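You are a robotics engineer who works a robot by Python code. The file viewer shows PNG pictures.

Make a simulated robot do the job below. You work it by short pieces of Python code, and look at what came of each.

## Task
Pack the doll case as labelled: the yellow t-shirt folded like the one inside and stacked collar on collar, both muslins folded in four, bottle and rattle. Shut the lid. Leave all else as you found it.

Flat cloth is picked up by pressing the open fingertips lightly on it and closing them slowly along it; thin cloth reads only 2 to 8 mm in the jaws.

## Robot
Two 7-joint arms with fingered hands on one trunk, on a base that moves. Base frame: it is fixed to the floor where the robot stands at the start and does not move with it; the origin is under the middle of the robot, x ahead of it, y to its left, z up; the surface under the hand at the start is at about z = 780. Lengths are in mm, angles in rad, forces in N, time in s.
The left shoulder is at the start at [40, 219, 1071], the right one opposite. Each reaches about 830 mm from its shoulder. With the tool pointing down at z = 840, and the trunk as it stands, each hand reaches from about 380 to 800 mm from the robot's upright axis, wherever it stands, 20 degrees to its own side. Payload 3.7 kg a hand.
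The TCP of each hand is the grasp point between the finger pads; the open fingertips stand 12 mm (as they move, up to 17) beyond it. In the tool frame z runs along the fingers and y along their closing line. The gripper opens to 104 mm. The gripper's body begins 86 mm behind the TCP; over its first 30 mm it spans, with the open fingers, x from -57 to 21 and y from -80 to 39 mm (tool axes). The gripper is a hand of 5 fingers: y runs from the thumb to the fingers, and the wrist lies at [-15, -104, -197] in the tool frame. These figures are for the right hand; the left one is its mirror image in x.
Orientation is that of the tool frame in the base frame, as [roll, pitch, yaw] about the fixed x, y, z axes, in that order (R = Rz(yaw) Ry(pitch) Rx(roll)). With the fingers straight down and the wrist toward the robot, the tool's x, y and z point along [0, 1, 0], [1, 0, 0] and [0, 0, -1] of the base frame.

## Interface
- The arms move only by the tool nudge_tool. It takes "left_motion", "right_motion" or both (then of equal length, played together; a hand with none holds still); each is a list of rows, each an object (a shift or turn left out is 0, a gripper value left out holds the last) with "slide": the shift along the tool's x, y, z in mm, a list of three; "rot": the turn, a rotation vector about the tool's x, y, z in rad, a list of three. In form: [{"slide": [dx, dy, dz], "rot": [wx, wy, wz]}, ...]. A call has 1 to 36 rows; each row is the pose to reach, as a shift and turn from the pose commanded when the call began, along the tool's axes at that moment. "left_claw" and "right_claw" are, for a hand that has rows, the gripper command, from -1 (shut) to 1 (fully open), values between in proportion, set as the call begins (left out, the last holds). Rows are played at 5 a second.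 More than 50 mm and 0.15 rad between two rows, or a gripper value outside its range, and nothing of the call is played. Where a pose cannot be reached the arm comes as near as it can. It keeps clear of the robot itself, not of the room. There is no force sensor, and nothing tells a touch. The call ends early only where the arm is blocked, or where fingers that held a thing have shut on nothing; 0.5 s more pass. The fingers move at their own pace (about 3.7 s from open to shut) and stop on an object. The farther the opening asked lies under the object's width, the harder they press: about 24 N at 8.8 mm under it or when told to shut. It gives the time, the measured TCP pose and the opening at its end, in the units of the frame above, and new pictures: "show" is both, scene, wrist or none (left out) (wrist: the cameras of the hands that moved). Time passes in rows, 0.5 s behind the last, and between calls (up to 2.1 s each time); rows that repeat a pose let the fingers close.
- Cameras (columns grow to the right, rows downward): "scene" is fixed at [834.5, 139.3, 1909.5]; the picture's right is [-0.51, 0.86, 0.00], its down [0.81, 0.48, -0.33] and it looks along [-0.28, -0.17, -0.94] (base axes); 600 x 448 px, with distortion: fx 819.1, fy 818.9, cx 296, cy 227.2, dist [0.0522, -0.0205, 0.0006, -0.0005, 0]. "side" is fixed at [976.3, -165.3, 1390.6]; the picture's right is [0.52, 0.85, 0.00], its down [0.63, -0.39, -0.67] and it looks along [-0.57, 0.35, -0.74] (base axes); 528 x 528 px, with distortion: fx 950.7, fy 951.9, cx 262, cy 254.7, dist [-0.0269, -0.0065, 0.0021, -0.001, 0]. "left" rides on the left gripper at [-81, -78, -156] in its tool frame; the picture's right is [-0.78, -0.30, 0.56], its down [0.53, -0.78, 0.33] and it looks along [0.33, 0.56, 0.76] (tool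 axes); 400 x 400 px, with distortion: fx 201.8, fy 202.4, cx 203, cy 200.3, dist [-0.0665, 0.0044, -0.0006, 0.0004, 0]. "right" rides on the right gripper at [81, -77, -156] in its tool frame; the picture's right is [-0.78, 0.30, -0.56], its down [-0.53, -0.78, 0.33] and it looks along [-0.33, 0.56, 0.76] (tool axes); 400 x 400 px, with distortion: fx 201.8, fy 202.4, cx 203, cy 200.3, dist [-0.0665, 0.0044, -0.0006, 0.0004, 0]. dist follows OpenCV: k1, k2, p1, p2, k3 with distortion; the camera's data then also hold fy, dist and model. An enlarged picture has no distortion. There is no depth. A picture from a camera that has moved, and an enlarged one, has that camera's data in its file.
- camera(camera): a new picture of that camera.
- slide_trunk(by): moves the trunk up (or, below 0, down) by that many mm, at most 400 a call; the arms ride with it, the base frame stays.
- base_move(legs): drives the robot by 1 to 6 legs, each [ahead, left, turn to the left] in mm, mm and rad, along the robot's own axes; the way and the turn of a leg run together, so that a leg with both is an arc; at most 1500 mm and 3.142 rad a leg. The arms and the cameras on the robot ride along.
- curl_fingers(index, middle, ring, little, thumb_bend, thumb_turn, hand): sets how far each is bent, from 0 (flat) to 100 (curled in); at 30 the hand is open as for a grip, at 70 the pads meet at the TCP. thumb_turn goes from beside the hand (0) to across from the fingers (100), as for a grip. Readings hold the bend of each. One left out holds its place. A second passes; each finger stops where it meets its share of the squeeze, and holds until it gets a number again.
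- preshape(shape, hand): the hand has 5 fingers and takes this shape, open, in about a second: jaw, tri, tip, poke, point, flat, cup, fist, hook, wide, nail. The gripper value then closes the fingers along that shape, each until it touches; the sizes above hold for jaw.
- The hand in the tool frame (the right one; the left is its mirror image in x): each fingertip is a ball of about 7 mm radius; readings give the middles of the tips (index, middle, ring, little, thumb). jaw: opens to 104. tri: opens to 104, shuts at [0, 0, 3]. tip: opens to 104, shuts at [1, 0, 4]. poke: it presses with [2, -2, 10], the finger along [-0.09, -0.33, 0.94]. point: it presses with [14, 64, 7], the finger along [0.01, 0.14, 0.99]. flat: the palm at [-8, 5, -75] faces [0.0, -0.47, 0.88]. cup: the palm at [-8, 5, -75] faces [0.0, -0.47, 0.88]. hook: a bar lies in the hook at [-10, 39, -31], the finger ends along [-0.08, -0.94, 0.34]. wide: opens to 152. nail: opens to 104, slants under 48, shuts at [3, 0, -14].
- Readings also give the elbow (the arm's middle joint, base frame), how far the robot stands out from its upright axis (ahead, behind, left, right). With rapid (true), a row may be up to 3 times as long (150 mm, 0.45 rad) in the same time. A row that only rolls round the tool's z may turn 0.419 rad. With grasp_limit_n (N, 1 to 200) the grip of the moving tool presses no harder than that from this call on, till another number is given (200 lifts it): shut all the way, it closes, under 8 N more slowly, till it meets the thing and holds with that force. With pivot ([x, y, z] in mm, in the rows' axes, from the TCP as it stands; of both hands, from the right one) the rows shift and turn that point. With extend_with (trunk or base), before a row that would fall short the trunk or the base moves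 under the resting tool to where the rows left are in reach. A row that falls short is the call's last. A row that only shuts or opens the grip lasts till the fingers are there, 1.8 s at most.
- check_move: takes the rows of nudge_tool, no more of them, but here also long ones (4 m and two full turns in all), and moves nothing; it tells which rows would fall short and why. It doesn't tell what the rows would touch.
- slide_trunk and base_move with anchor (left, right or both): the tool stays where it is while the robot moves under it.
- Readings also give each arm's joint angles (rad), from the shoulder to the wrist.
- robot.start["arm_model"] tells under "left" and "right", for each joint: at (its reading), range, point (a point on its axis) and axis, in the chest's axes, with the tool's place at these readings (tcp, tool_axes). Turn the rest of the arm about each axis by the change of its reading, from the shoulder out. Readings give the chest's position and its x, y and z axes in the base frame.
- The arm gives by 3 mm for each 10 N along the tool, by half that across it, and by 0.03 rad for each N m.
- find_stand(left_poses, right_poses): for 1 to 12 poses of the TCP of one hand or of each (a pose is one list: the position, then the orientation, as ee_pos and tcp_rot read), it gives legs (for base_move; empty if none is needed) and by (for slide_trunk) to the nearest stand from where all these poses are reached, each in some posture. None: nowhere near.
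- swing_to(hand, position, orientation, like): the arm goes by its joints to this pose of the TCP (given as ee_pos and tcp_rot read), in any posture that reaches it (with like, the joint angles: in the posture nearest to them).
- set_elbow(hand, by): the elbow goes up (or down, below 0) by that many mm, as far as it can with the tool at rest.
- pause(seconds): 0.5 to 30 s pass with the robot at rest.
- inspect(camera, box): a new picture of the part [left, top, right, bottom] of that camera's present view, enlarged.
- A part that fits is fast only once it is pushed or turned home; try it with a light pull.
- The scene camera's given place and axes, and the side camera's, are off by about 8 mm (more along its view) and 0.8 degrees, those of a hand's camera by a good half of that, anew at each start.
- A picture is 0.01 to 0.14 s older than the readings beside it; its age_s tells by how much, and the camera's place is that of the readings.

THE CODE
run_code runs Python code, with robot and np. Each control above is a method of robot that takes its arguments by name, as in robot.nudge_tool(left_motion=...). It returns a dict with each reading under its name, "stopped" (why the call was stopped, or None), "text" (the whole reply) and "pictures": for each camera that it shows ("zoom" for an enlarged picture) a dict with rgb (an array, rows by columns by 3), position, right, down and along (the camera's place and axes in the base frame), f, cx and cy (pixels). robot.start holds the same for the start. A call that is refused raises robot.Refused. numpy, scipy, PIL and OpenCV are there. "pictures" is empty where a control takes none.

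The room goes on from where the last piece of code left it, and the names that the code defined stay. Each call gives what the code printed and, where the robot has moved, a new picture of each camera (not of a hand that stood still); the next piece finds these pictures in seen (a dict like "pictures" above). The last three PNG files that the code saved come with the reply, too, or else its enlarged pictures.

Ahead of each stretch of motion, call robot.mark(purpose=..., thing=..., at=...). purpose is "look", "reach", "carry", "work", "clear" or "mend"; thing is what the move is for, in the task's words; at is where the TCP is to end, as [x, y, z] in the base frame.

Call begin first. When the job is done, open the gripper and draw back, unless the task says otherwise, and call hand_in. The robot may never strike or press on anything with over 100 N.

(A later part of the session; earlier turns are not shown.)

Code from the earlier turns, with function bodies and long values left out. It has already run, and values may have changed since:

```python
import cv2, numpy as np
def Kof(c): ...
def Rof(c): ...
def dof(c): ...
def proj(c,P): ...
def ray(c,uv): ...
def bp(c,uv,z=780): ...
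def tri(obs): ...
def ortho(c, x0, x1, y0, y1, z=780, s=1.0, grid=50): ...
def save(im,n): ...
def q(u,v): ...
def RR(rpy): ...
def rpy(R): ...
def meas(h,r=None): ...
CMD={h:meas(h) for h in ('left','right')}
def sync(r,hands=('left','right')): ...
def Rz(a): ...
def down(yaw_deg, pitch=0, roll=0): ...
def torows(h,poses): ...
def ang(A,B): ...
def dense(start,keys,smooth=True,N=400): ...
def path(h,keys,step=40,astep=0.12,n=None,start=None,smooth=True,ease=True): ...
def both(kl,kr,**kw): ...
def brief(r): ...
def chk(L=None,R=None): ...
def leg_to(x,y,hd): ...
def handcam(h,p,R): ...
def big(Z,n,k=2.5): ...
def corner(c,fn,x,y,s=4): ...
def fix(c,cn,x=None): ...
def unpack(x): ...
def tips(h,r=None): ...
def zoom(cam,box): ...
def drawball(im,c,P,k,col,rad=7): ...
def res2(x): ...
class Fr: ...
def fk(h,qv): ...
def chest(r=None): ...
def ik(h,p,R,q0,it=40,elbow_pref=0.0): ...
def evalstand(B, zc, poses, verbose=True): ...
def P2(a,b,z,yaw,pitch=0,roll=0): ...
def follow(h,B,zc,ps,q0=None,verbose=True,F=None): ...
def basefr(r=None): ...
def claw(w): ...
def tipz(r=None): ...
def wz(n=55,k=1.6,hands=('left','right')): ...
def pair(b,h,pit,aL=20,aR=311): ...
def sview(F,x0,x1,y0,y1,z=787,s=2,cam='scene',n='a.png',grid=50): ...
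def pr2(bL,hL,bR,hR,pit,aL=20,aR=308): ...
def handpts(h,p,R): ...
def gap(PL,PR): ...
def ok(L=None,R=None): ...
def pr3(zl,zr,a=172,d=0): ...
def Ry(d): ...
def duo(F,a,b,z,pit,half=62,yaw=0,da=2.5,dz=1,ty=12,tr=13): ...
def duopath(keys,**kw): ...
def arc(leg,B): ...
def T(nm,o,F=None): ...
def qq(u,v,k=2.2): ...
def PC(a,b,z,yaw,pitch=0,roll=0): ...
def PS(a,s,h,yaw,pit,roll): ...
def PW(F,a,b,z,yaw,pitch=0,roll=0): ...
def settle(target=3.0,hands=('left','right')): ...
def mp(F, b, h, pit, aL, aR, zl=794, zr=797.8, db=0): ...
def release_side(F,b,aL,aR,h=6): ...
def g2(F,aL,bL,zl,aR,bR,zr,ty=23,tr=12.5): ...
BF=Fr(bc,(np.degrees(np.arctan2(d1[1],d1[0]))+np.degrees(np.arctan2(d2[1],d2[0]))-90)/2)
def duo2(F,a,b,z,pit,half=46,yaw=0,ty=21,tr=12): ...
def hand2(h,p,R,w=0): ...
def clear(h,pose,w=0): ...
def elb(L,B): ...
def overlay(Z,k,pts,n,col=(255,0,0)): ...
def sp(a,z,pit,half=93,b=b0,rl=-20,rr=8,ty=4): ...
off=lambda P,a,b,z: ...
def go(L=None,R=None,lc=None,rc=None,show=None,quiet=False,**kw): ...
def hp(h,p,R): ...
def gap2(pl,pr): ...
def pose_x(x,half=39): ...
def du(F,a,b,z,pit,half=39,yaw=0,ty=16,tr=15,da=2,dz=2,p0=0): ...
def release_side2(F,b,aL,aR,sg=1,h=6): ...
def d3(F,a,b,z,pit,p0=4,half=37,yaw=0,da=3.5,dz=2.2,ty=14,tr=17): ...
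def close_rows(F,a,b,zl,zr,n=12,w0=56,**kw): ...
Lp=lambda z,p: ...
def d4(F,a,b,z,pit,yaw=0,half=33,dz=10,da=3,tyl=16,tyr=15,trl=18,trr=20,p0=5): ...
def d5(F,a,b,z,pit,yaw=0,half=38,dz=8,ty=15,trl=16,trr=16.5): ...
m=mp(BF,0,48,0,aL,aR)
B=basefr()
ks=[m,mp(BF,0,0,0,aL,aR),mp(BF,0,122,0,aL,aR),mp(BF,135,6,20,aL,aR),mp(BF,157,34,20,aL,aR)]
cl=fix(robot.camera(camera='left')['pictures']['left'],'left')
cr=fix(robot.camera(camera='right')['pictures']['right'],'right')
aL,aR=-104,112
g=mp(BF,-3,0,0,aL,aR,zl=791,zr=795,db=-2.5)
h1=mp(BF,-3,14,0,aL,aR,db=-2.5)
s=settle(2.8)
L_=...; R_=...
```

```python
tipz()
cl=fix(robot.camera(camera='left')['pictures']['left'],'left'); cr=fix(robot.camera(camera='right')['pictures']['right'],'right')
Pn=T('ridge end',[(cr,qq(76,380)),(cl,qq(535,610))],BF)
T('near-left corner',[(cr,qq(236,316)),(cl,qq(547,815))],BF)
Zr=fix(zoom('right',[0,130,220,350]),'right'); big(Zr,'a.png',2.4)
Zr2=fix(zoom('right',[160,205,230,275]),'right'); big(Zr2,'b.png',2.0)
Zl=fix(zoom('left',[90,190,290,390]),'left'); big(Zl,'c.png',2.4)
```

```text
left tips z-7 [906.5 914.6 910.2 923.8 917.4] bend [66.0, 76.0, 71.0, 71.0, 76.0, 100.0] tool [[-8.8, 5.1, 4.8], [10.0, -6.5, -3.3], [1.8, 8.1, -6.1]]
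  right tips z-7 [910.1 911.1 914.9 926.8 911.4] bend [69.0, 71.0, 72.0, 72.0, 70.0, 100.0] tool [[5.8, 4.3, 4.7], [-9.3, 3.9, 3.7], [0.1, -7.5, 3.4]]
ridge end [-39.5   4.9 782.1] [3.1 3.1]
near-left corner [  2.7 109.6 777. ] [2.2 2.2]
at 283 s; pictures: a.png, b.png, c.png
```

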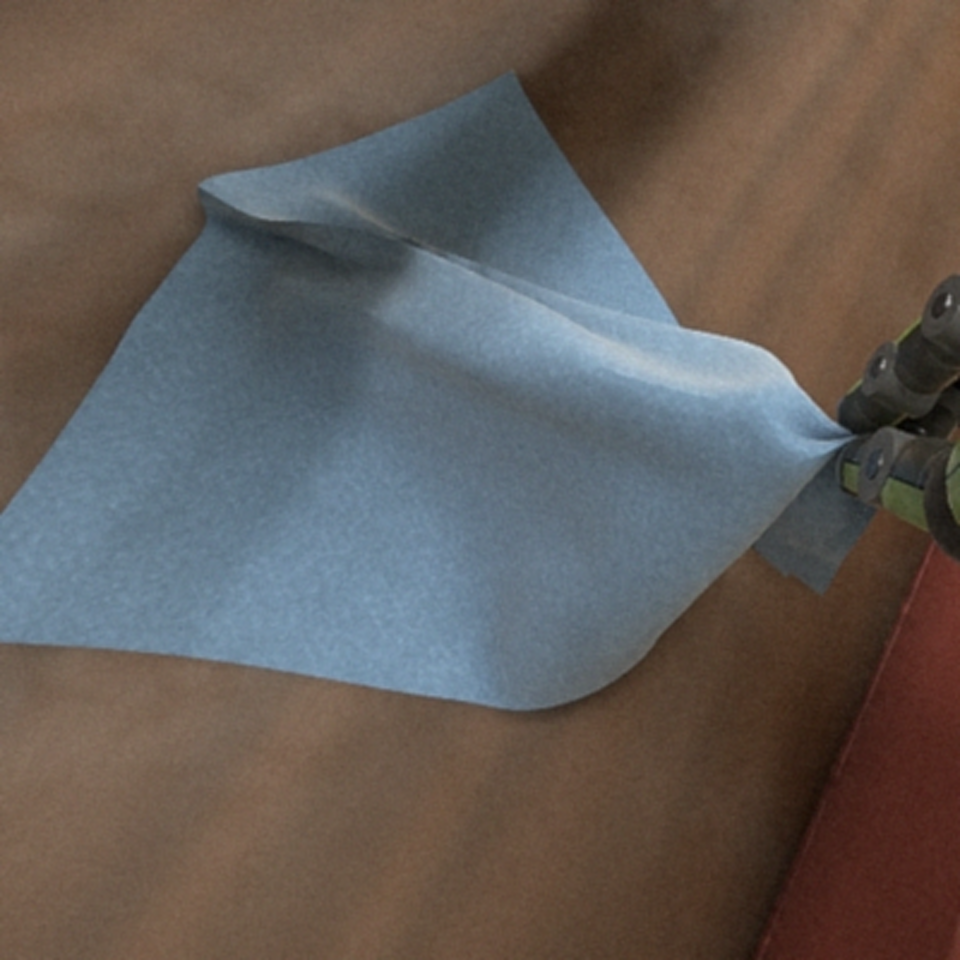

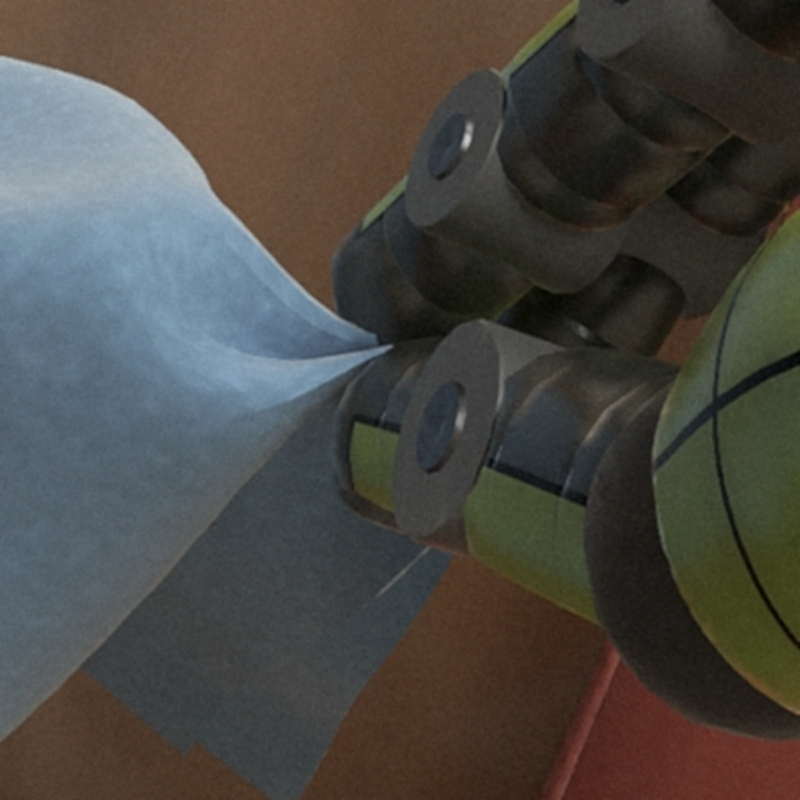

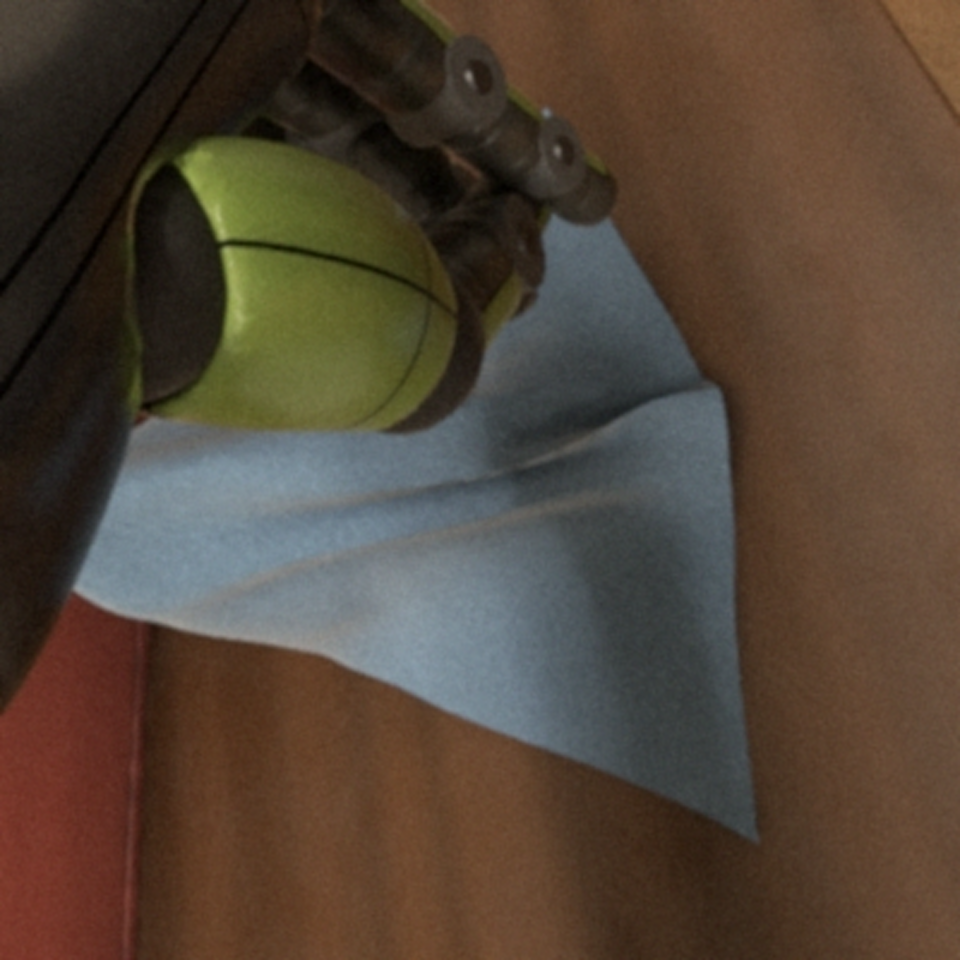

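```python
robot.mark(purpose='mend',thing='blue muslin, left pinch again',at=[float(x) for x in BF.w(-17,5,792)])
Lp=lambda a,b,z:PW(BF,a,b,z,-90,0,0)
L_=path('left',[Lp(-45,0,880),Lp(-22,5,835),Lp(-18,5.5,815)],n=9)+[Lp(-18,5.5,803),Lp(-18,5.5,795),Lp(-18,5.5,791.5)]
print([round(gap2(a_,CMD['right'])[0]) for a_ in L_])
ok(L_)
r=go(L_,lc=claw(42)); tipz(); s=settle(2.3,('left',))
Zr=fix(zoom('right',[0,100,160,260]),'right'); big(Zr,'a.png',2.2)
Zl=fix(zoom('left',[130,170,300,340]),'left'); big(Zl,'b.png',2.2)
```

```text
[110, 112, 116, 115, 108, 101, 97, 96, 97, 99, 99, 100]
t=285.4 stopped=None
 left: [ 775.7 -656.8  794. ] err=[ 0.1 -1.4  2.5] aerr=0.005 w=41.9 q=[0.887, 0.492, -1.084, 2.082, 1.164, -1.295, -0.127] el=[610.9, -315.1, 896.0]
 right: [ 935.8 -618.7  921.6] err=[ 0.9 -1.8 -0.2] aerr=0.003 w=0.0 q=[1.415, 0.401, -1.143, 1.346, 1.787, -1.417, -0.754] el=[846.0, -957.0, 1032.9]
 base [435.6, -722.2, 0.25] chest [440.6, -724.4, 1070.0]
  left tips z-7 [782.9 782.5 786.9 798.8 783.9] bend [54.0, 54.0, 54.0, 54.0, 54.0, 100.0] tool [[-6.0, 26.9, 4.1], [10.8, 28.3, 4.5], [0.8, -29.2, 3.1]]
  right tips z-7 [909.9 910.9 914.8 926.7 911.2] bend [69.0, 71.0, 72.0, 72.0, 70.0, 100.0] tool [[5.8, 4.3, 4.7], [-9.3, 3.9, 3.7], [0.1, -7.5, 3.4]]
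left give 2.5
at 285 s; pictures: scene, left, side, a.png, b.png
```

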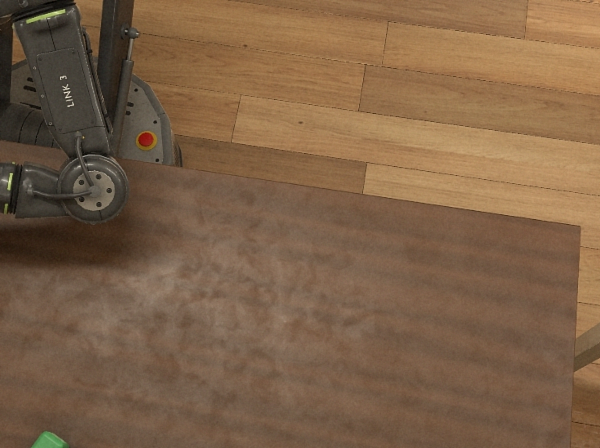

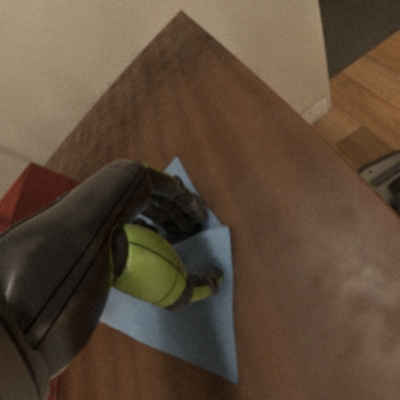

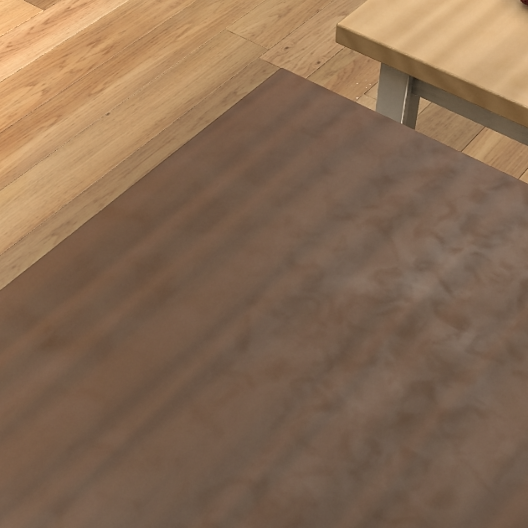

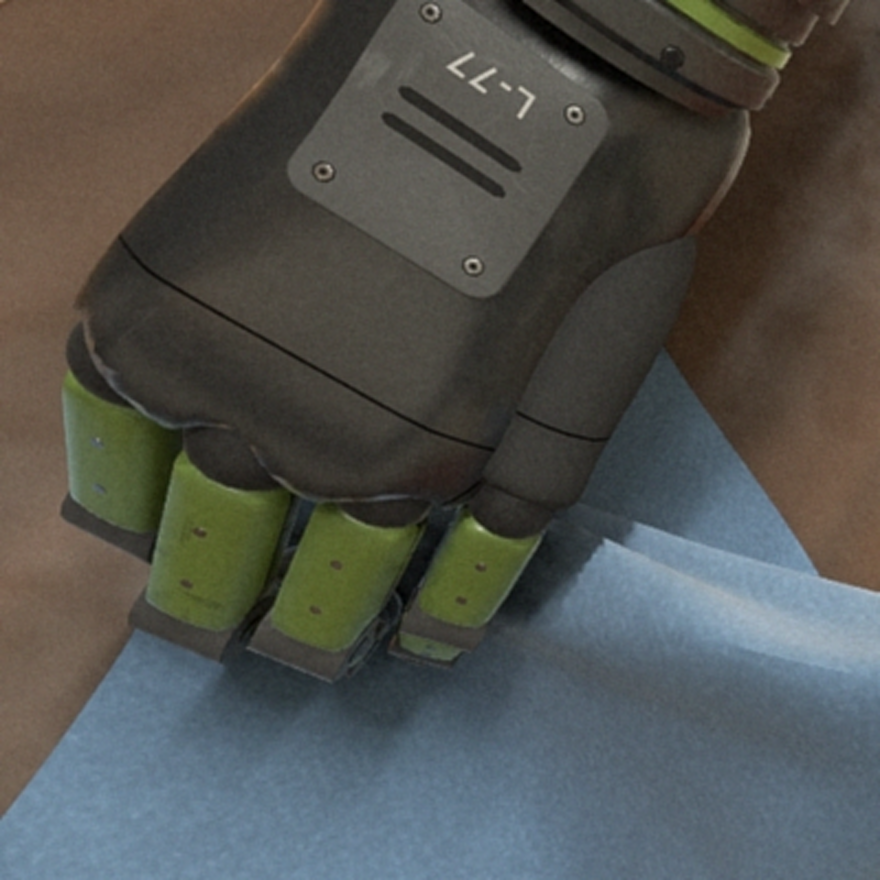

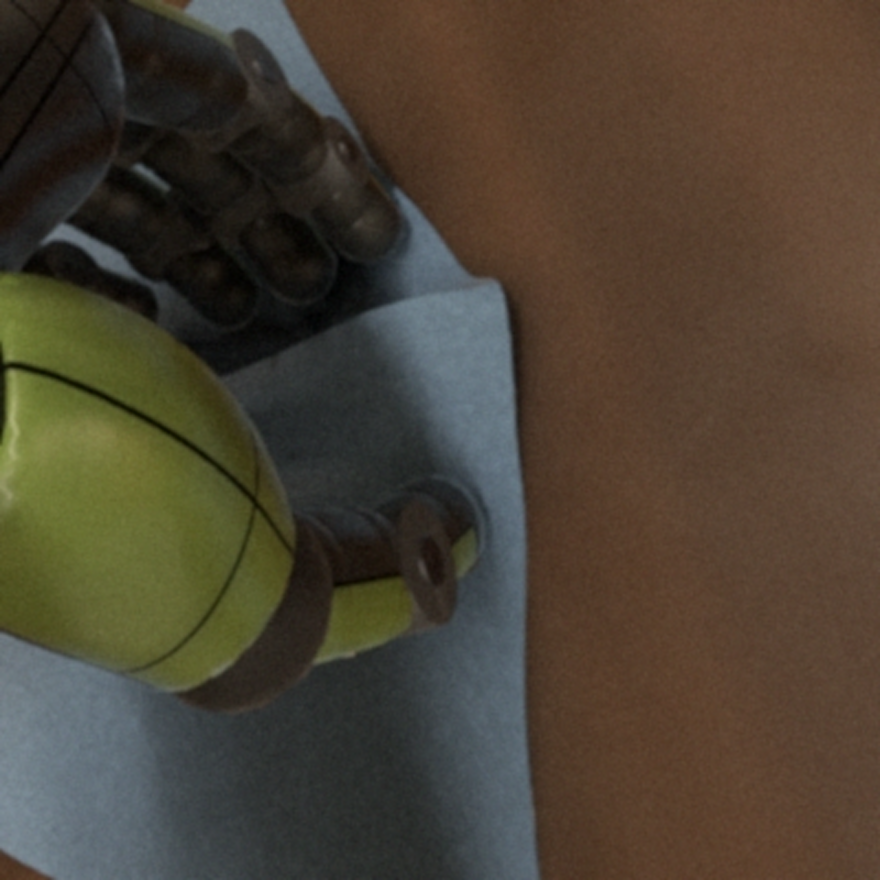

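```python
L_=[Lp(-15,4.5,796),Lp(-12,3.5,794),Lp(-12,3.5,792)]+[Lp(-12,3.5,792)]*7
r=go(L_,lc=-1,grasp_limit_n=12); tipz()
Zl=fix(zoom('left',[150,180,270,300]),'left'); big(Zl,'b.png',2.2)
print([l for l in r['text'].split('\n') if 'grip' in l or 'limit' in l])
```

```text
t=287.9 stopped=None
 left: [ 782.4 -656.3  794.5] err=[ 0.5 -1.   2.5] aerr=0.006 w=0.0 q=[0.897, 0.482, -1.082, 2.058, 1.175, -1.299, -0.141] el=[615.1, -318.0, 896.9]
 right: [ 935.8 -618.5  921.5] err=[ 0.9 -1.6 -0.3] aerr=0.003 w=0.0 q=[1.415, 0.401, -1.143, 1.346, 1.787, -1.417, -0.754] el=[846.1, -957.0, 1032.2]
 base [435.6, -722.2, 0.25] chest [440.6, -724.0, 1070.2]
  left tips z-7 [783.2 783.8 787.9 799.7 783.5] bend [70.0, 71.0, 72.0, 72.0, 70.0, 100.0] tool [[-8.7, 3.3, 4.3], [10.8, 0.6, 3.7], [0.0, -7.7, 4.0]]
  right tips z-7 [909.8 910.8 914.7 926.6 911.1] bend [69.0, 71.0, 72.0, 72.0, 70.0, 100.0] tool [[5.8, 4.3, 4.7], [-9.3, 3.9, 3.7], [0.1, -7.5, 3.4]]
['left_grip_width: 0.0', 'right_grip_width: 0.0']
at 288 s; pictures: scene, left, side, b.png
```

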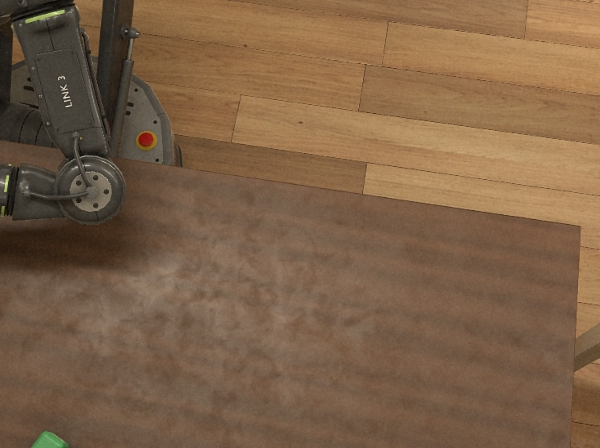

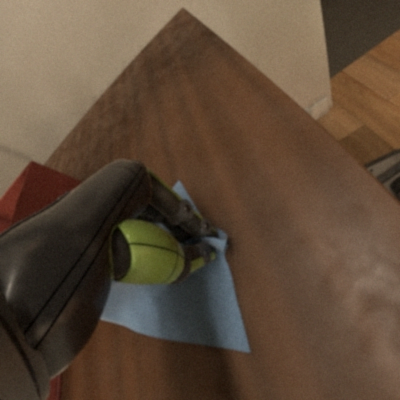

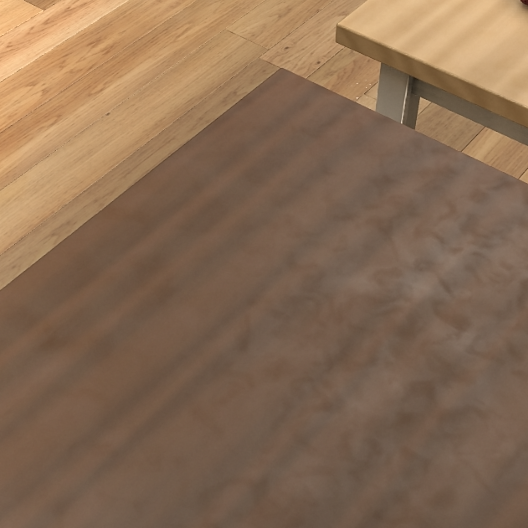

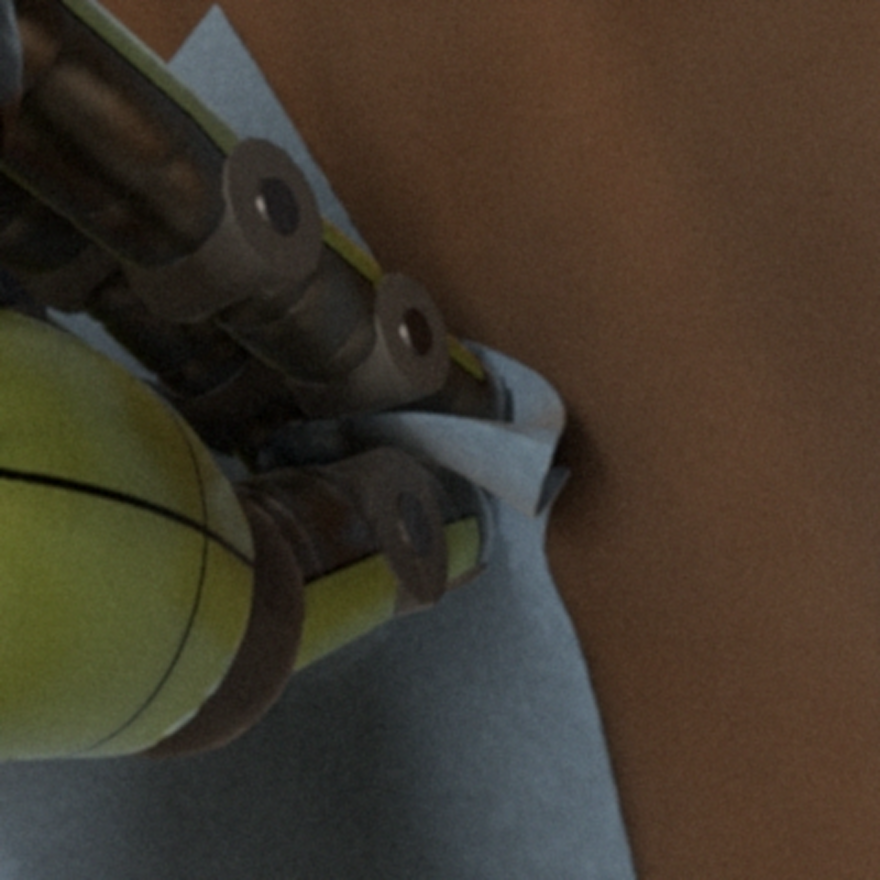

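```python
robot.mark(purpose='work',thing='blue muslin, first fold',at=[float(x) for x in BF.w(-60,-10,912)])
L_=path('left',[Lp(-25,1,820),Lp(-48,-5,865),Lp(-60,-10,912)],step=24)
print([round(np.linalg.norm(a_[0]-CMD['right'][0])) for a_ in L_])
ok(L_)
r=go(L_); tipz()
for h in('left','right'): big(robot.camera(camera=h)['pictures'][h],h+'.png',2.2)
```

```text
[202, 198, 199, 201, 202, 204, 205]
t=290.0 stopped=None
 left: [ 741.9 -685.7  912.2] err=[ 0.6 -1.4  0.2] aerr=0.006 w=0.0 q=[1.133, 0.353, -0.972, 2.213, 1.332, -1.525, 0.187] el=[669.9, -342.0, 951.9]
 right: [ 935.8 -618.9  921.5] err=[ 0.9 -2.  -0.3] aerr=0.003 w=0.0 q=[1.415, 0.403, -1.143, 1.347, 1.787, -1.417, -0.752] el=[846.1, -957.0, 1033.0]
 base [435.6, -722.2, 0.25] chest [441.2, -724.4, 1069.7]
  left tips z-7 [900.9 901.5 905.7 917.5 901.2] bend [70.0, 71.0, 72.0, 72.0, 70.0, 100.0] tool [[-7.8, 1.5, 4.3], [10.8, 0.6, 3.7], [0.0, -7.7, 4.0]]
  right tips z-7 [909.8 910.8 914.6 926.5 911.1] bend [69.0, 71.0, 72.0, 72.0, 70.0, 100.0] tool [[5.8, 4.3, 4.7], [-9.3, 3.9, 3.7], [0.1, -7.5, 3.4]]
at 291 s; pictures: scene, left, side, left.png, right.png
```

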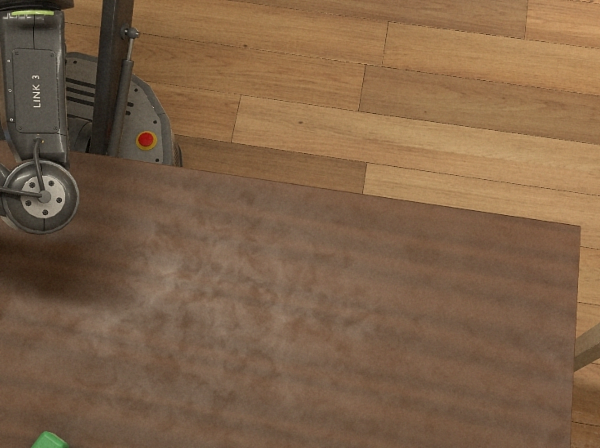

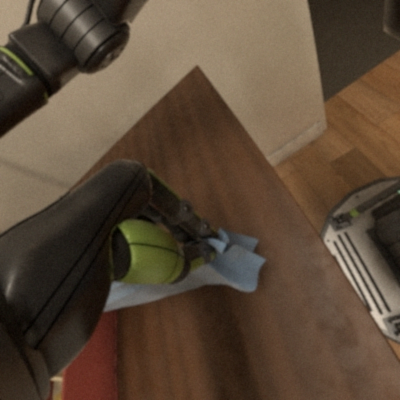

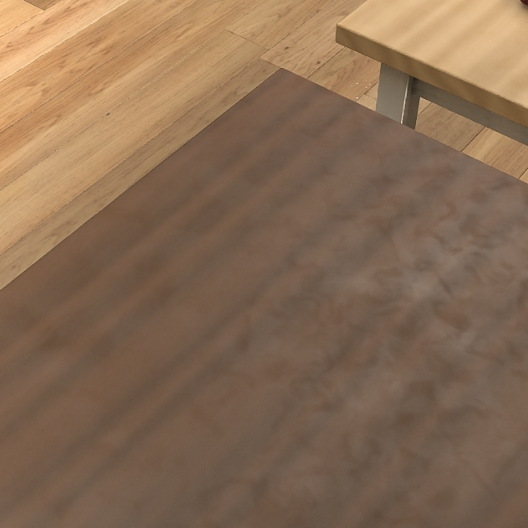

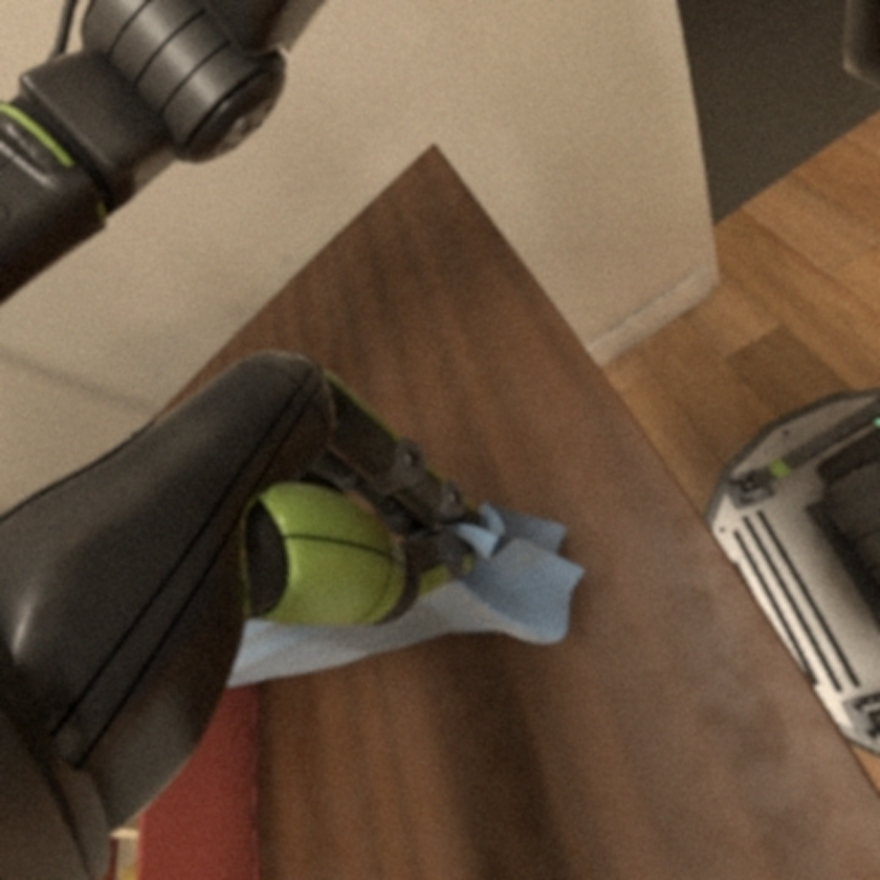

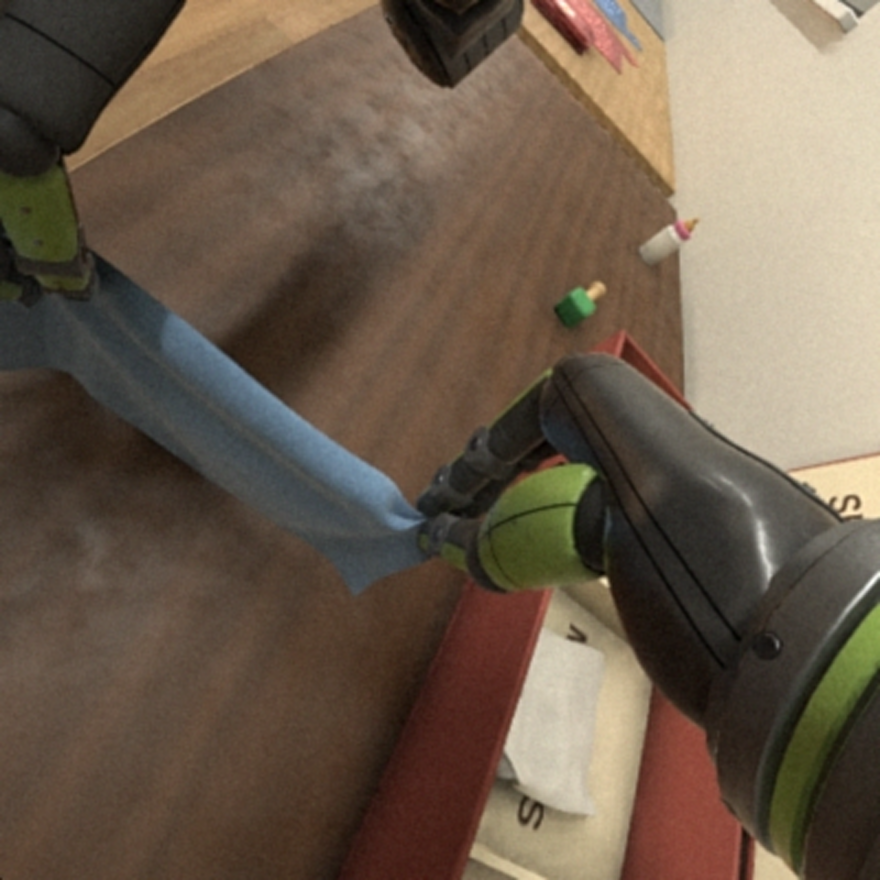

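```python
aL,aR=-62,145; b=42
def mb(b_,h,p,dl=0): return mp(BF,b_,h,p,aL,aR,zl=794-dl,db=-2.5)
keys=[mb(20,126,0,6),mb(b,122,-2,6)]+[mb(b-d,h,-p,dl) for d,h,p,dl in ((12,104,6,6),(30,90,10,6),(66,56,16,4),(102,24,20,2),(124,9,20,0),(135,6,20,0))]
L_,R_=duopath(keys,step=20); print(len(L_))
B=basefr(); follow('left',B,1069,L_[-1:],F=BF); follow('right',B,1069,R_[-1:],F=BF)
ok(L_,R_)
robot.mark(purpose='work',thing='blue muslin, first fold',at=[float(x) for x in L_[-1][0]])
r=go(L_,R_)
for h in('left','right'): big(robot.camera(camera=h)['pictures'][h],h+'.png',2.2)
```

```text
13
l [-62. -93. 800.] err 0.0 marg 0.41 reach 421 [ 1.38  0.01 -1.55  1.75  1.31 -1.34  0.27] el [ 350.  202. 1010.] wr [ 321.  -90. 1021.]
r [145. -96. 804.] err 0.0 marg 0.64 reach 523 [ 0.97  0.56 -0.86  1.22  1.92 -1.37 -1.27] el [ 275. -376.  926.] wr [ 546. -268.  953.]
t=294.9 stopped=None
 left: [ 768.2 -764.9  799.7] err=[ 0.5 -1.9 -0.3] aerr=0.007 w=0.0 q=[1.136, -0.021, -1.33, 1.765, 1.119, -1.59, 0.183] el=[709.1, -456.1, 940.9]
 right: [ 964.3 -696.5  803.3] err=[ 1.1 -1.6 -0.5] aerr=0.002 w=0.0 q=[1.011, 0.597, -0.944, 1.243, 1.983, -1.312, -1.276] el=[802.1, -1028.1, 936.2]
 base [435.6, -722.2, 0.25] chest [441.4, -725.8, 1069.8]
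at 295 s; pictures: scene, right, left, side, left.png, right.png
```

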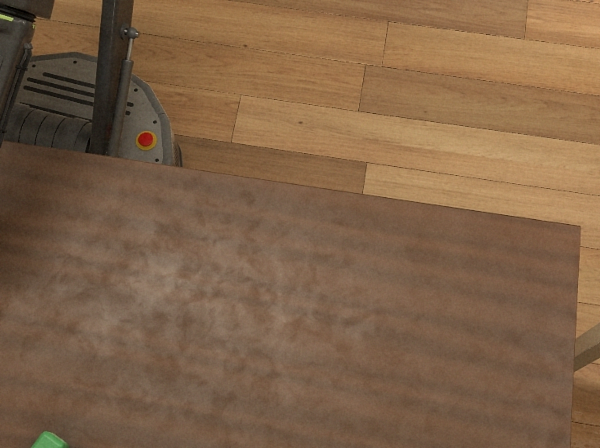

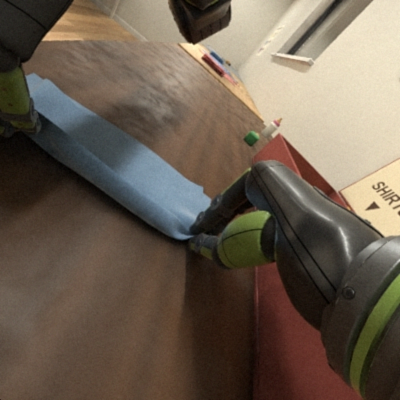

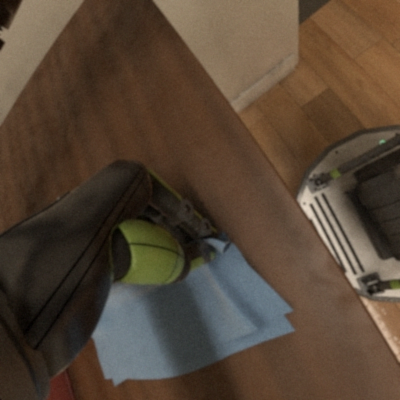

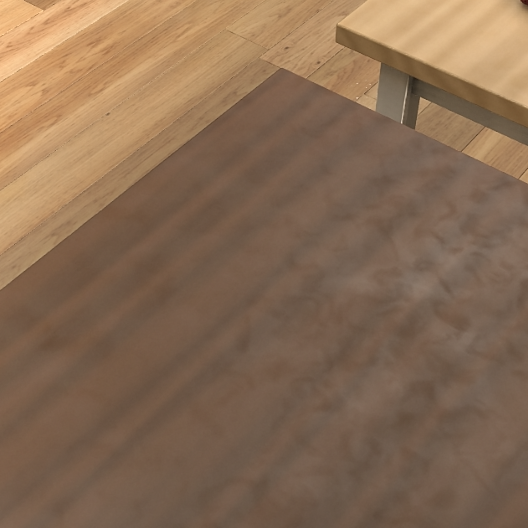

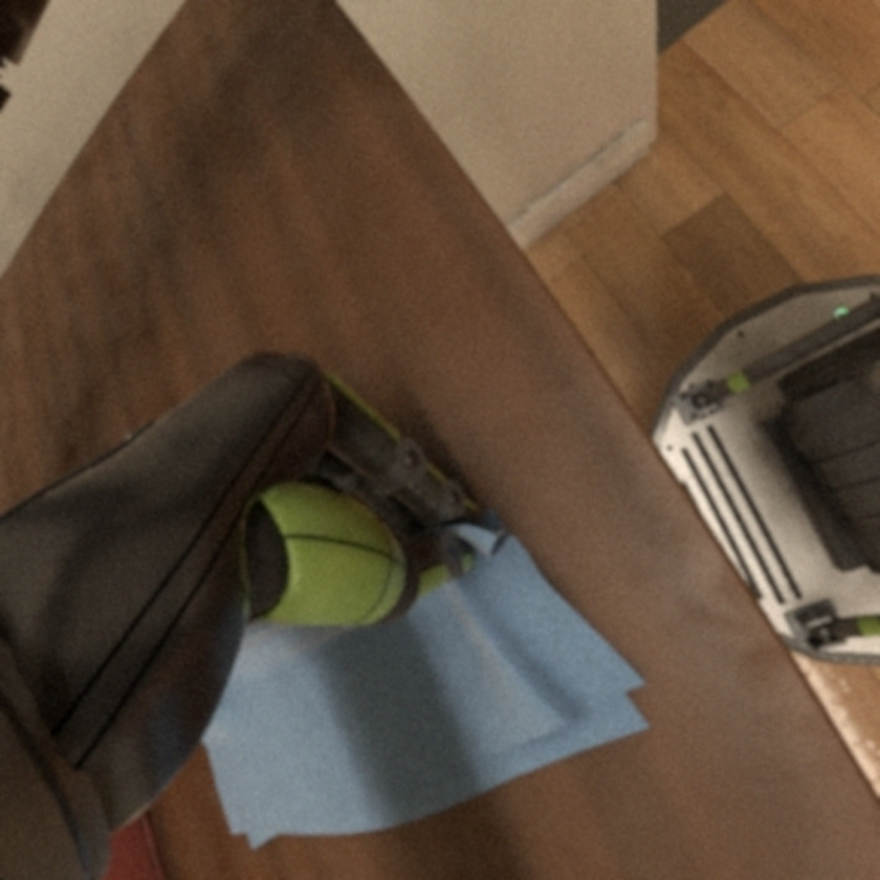

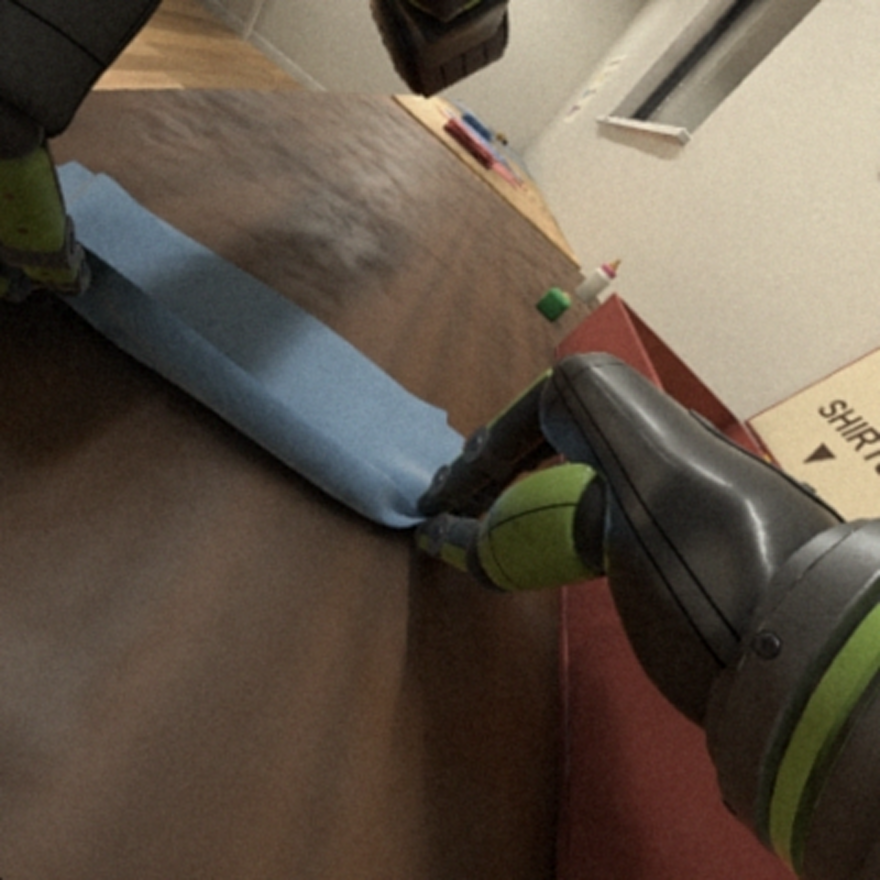

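```python
robot.mark(purpose='reach',thing='blue muslin, second fold',at=[float(x) for x in BF.w(42,-80,798)])
L_,R_=release_side2(BF,b-135,aL,aR,-1)
R_=[(p[0]+BF.R@np.array([0,-2.5,0]),p[1]) for p in R_]
hv=d3(BF,42,-40,856,0,half=46)
L2=path('left',[PW(BF,-42,-80,862,-68,-8,-5),PW(BF,2,-12,868,-38,0,-12),hv[0]],start=L_[-1],n=12)
R2=path('right',[PW(BF,135,-122,866,68,10,5),PW(BF,92,-106,870,38,6,12),hv[1]],start=R_[-1],n=12)
L_+=L2; R_+=R2
print([round(gap2(a_,b_)[0]) for a_,b_ in zip(L_,R_)],[clear('right',b_,50)[1] for b_ in R_])
ok(L_,R_)
r=go(L_,R_,lc=claw(46),rc=claw(56))
cl=fix(robot.camera(camera='left')['pictures']['left'],'left'); cr=fix(robot.camera(camera='right')['pictures']['right'],'right')
save(np.hstack([ortho(BF.cam(cl),-120,200,-150,70,z=787,s=2.6,grid=25),ortho(BF.cam(cr),-120,200,-150,70,z=790,s=2.6,grid=25)]),'a.png')
Zl=fix(zoom('left',[170,160,400,390]),'left'); big(Zl,'b.png',2.4)
Zr=fix(zoom('right',[20,160,250,390]),'right'); big(Zr,'c.png',2.4)
```

```text
[102, 102, 102, 102, 102, 102, 98, 93, 89, 87, 89, 81, 80, 78, 70, 60, 43, 32] [19, 19, 19, 21, 24, 28, 27, 27, 28, 29, 32, 39, 49, 60, 72, 86, 102, 111]
t=299.0 stopped=None
 left: [ 829.3 -637.8  853.3] err=[ 0.8 -2.1 -0.5] aerr=0.005 w=46.7 q=[1.031, 0.483, -1.182, 2.272, 0.579, -1.574, 1.44] el=[633.8, -312.9, 928.0]
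 right: [ 866.9 -721.3  857.8] err=[ 0.5 -1.4 -0.4] aerr=0.005 w=56.0 q=[1.061, 0.984, -1.121, 2.286, 0.963, -1.105, 1.033] el=[761.0, -1130.9, 985.1]
 base [435.6, -722.2, 0.25] chest [440.5, -725.4, 1069.1]
at 299 s; pictures: scene, right, left, side, a.png, b.png, c.png
```

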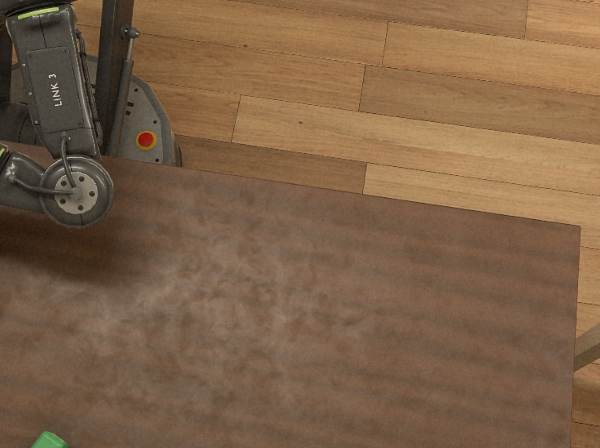

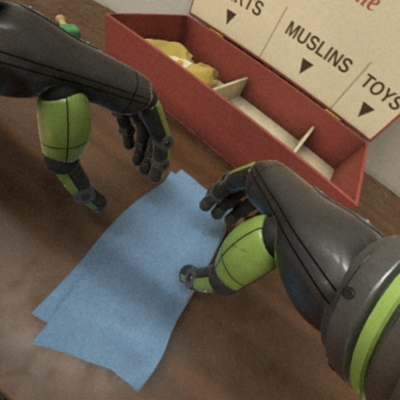

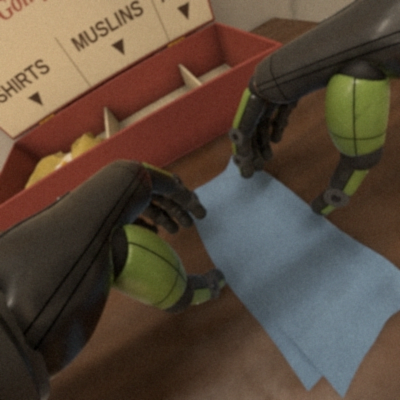

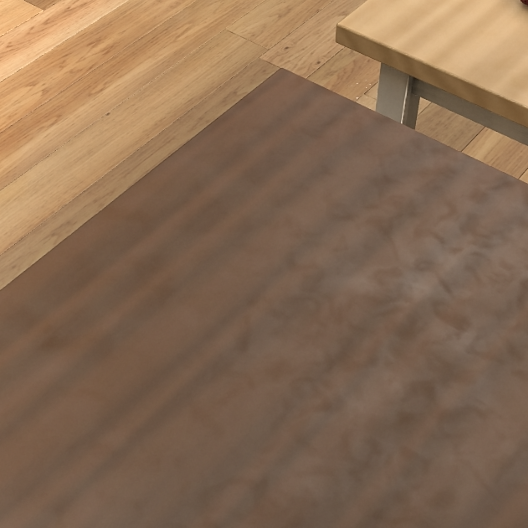

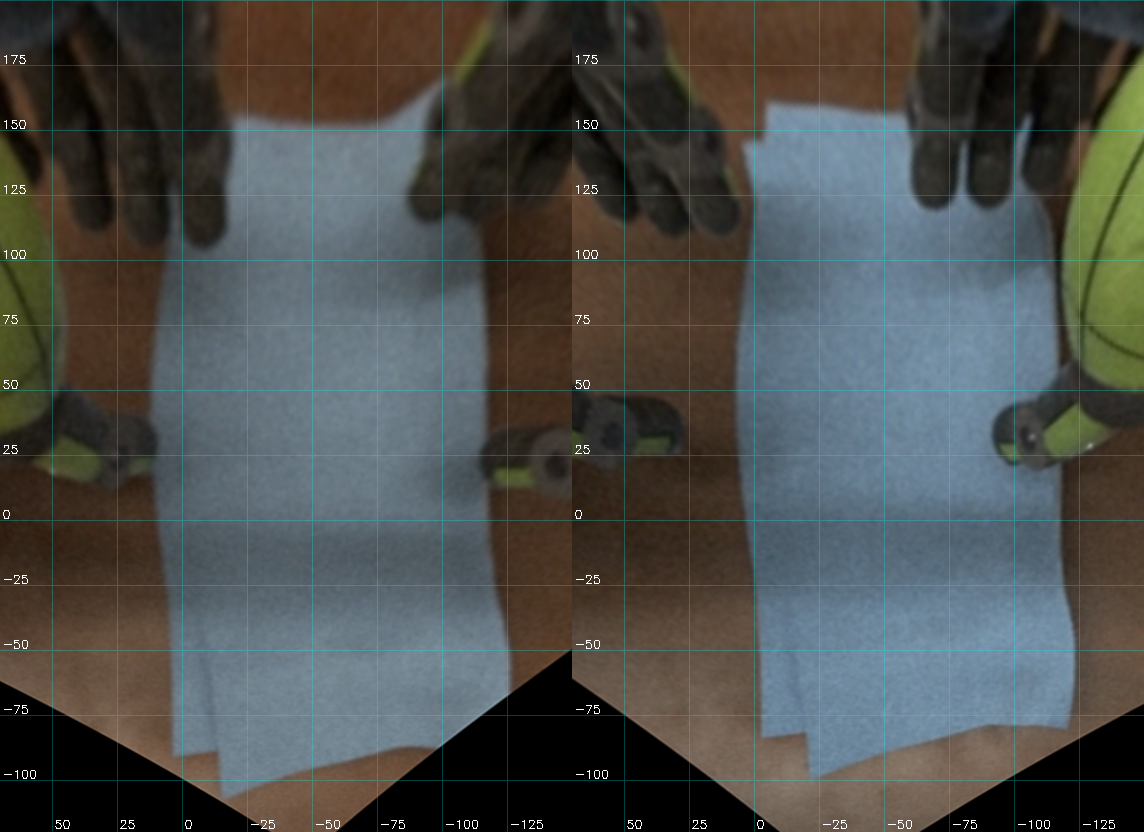

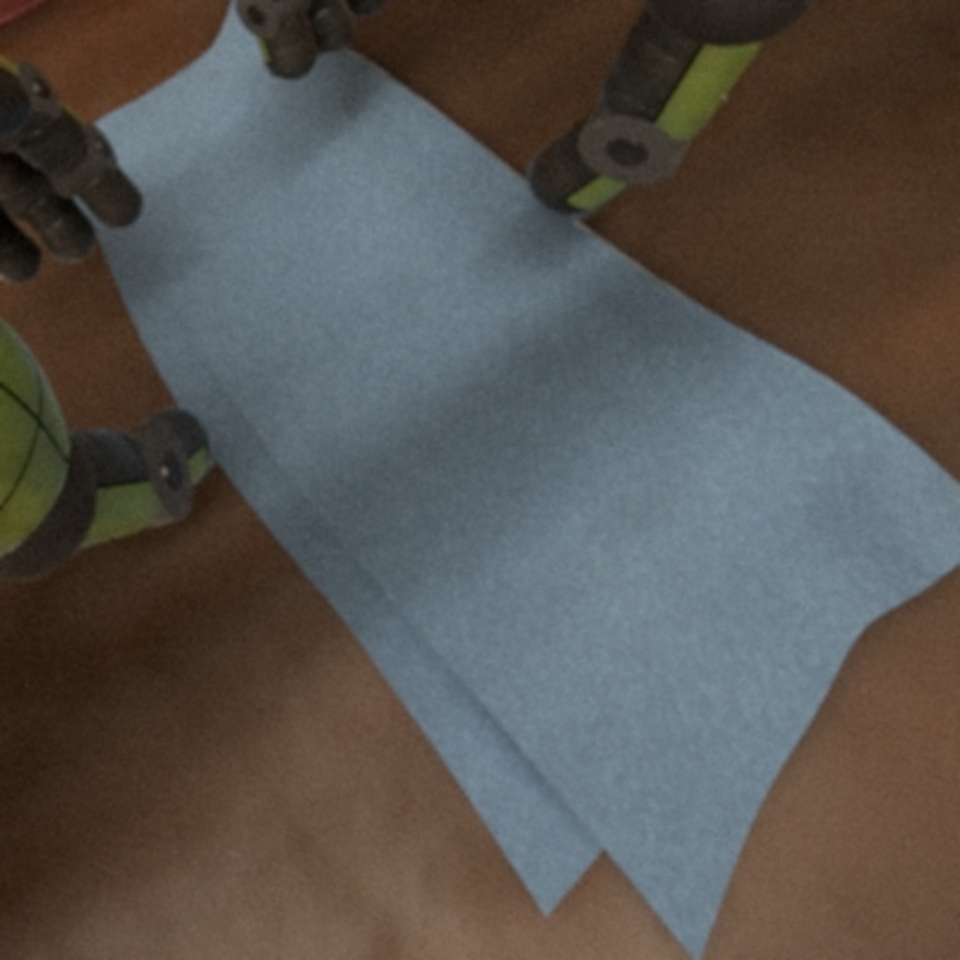

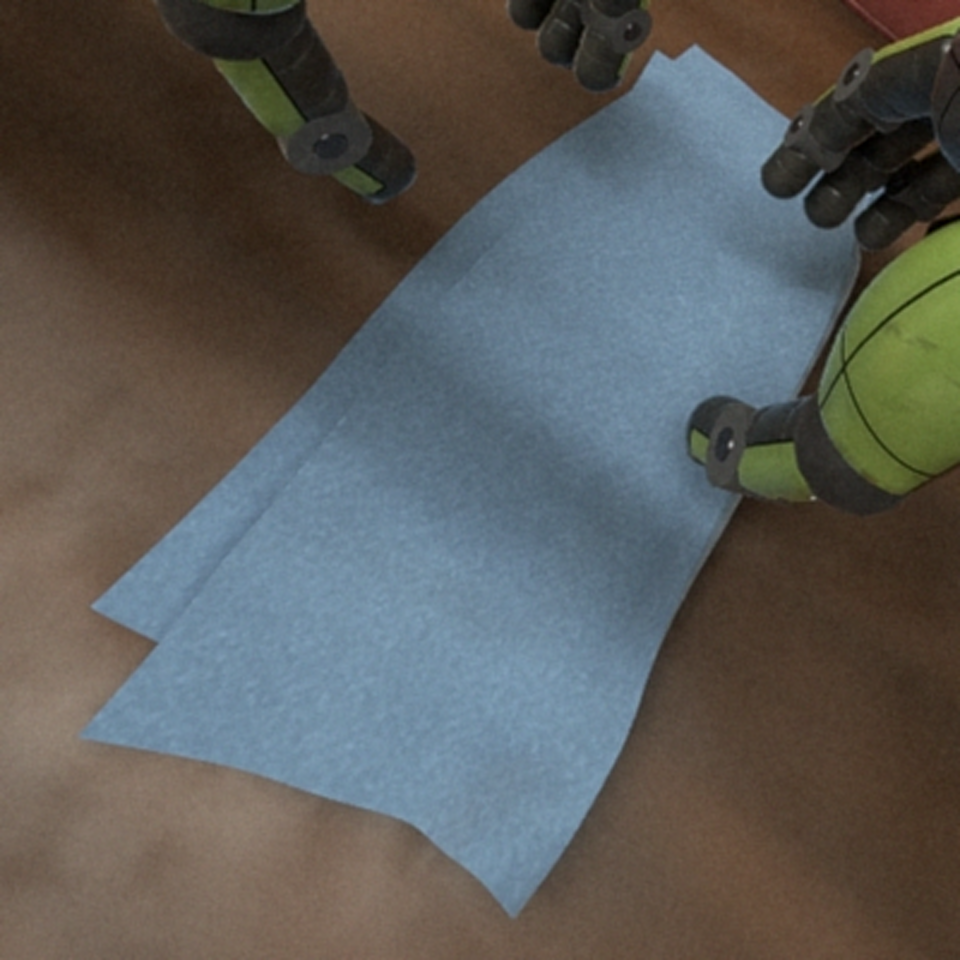

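```python
yw=5
Rg=lambda z,p,roll=17,a=44,b_=-94.5: PW(BF,a,b_,z,14+yw,p,roll)
Lg=lambda z,p,a=27,b_=-15: PW(BF,a,b_,z,-14+yw,p,-17)
L_,R_=both([Lg(822,3.6,b_=-10)],[Rg(820,3.6),Rg(796,3.6)],step=20)
print([round(gap2(a_,b_)[0]) for a_,b_ in zip(L_,R_)])
ok(L_,R_)
r=go(L_,R_); tipz(); s=settle(2.5,('right',))
print([BF.l(t).round(0) for t in tips('right')])
wz(75,2.0,('right',))
```

```text
[33, 34, 35, 31, 30]
t=300.4 stopped=None
 left: [ 823.1 -657.   821.4] err=[-0.  -2.3 -0.6] aerr=0.004 w=46.7 q=[0.974, 0.408, -1.283, 2.248, 0.421, -1.632, 1.559] el=[637.9, -335.0, 908.0]
 right: [ 868.8 -729.6  799.1] err=[ 0.9 -1.2  3.1] aerr=0.011 w=56.0 q=[0.929, 1.018, -1.178, 2.201, 0.915, -0.902, 0.864] el=[743.0, -1141.9, 968.1]
 base [435.6, -722.2, 0.25] chest [439.5, -725.7, 1070.2]
  left tips z-7 [814.  809.5 807.2 815.3 809. ] bend [52.0, 53.0, 52.0, 52.0, 51.0, 100.0] tool [[-5.2, 30.0, 4.0], [10.6, 29.6, 3.9], [0.1, -30.9, 3.6]]
  right tips z-7 [791.9 787.5 787.3 794.2 786. ] bend [48.0, 49.0, 49.0, 49.0, 50.0, 100.0] tool [[6.6, 34.4, 4.9], [-11.2, 35.3, 4.1], [-0.3, -37.2, 3.5]]
right give 3.1
[array([ 74., -77., 799.]), array([ 81., -93., 795.]), array([  86., -109.,  794.]), array([  94., -126.,  801.]), array([   9., -107.,  793.])]
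at 300 s; pictures: scene, right, left, side, right.png
```

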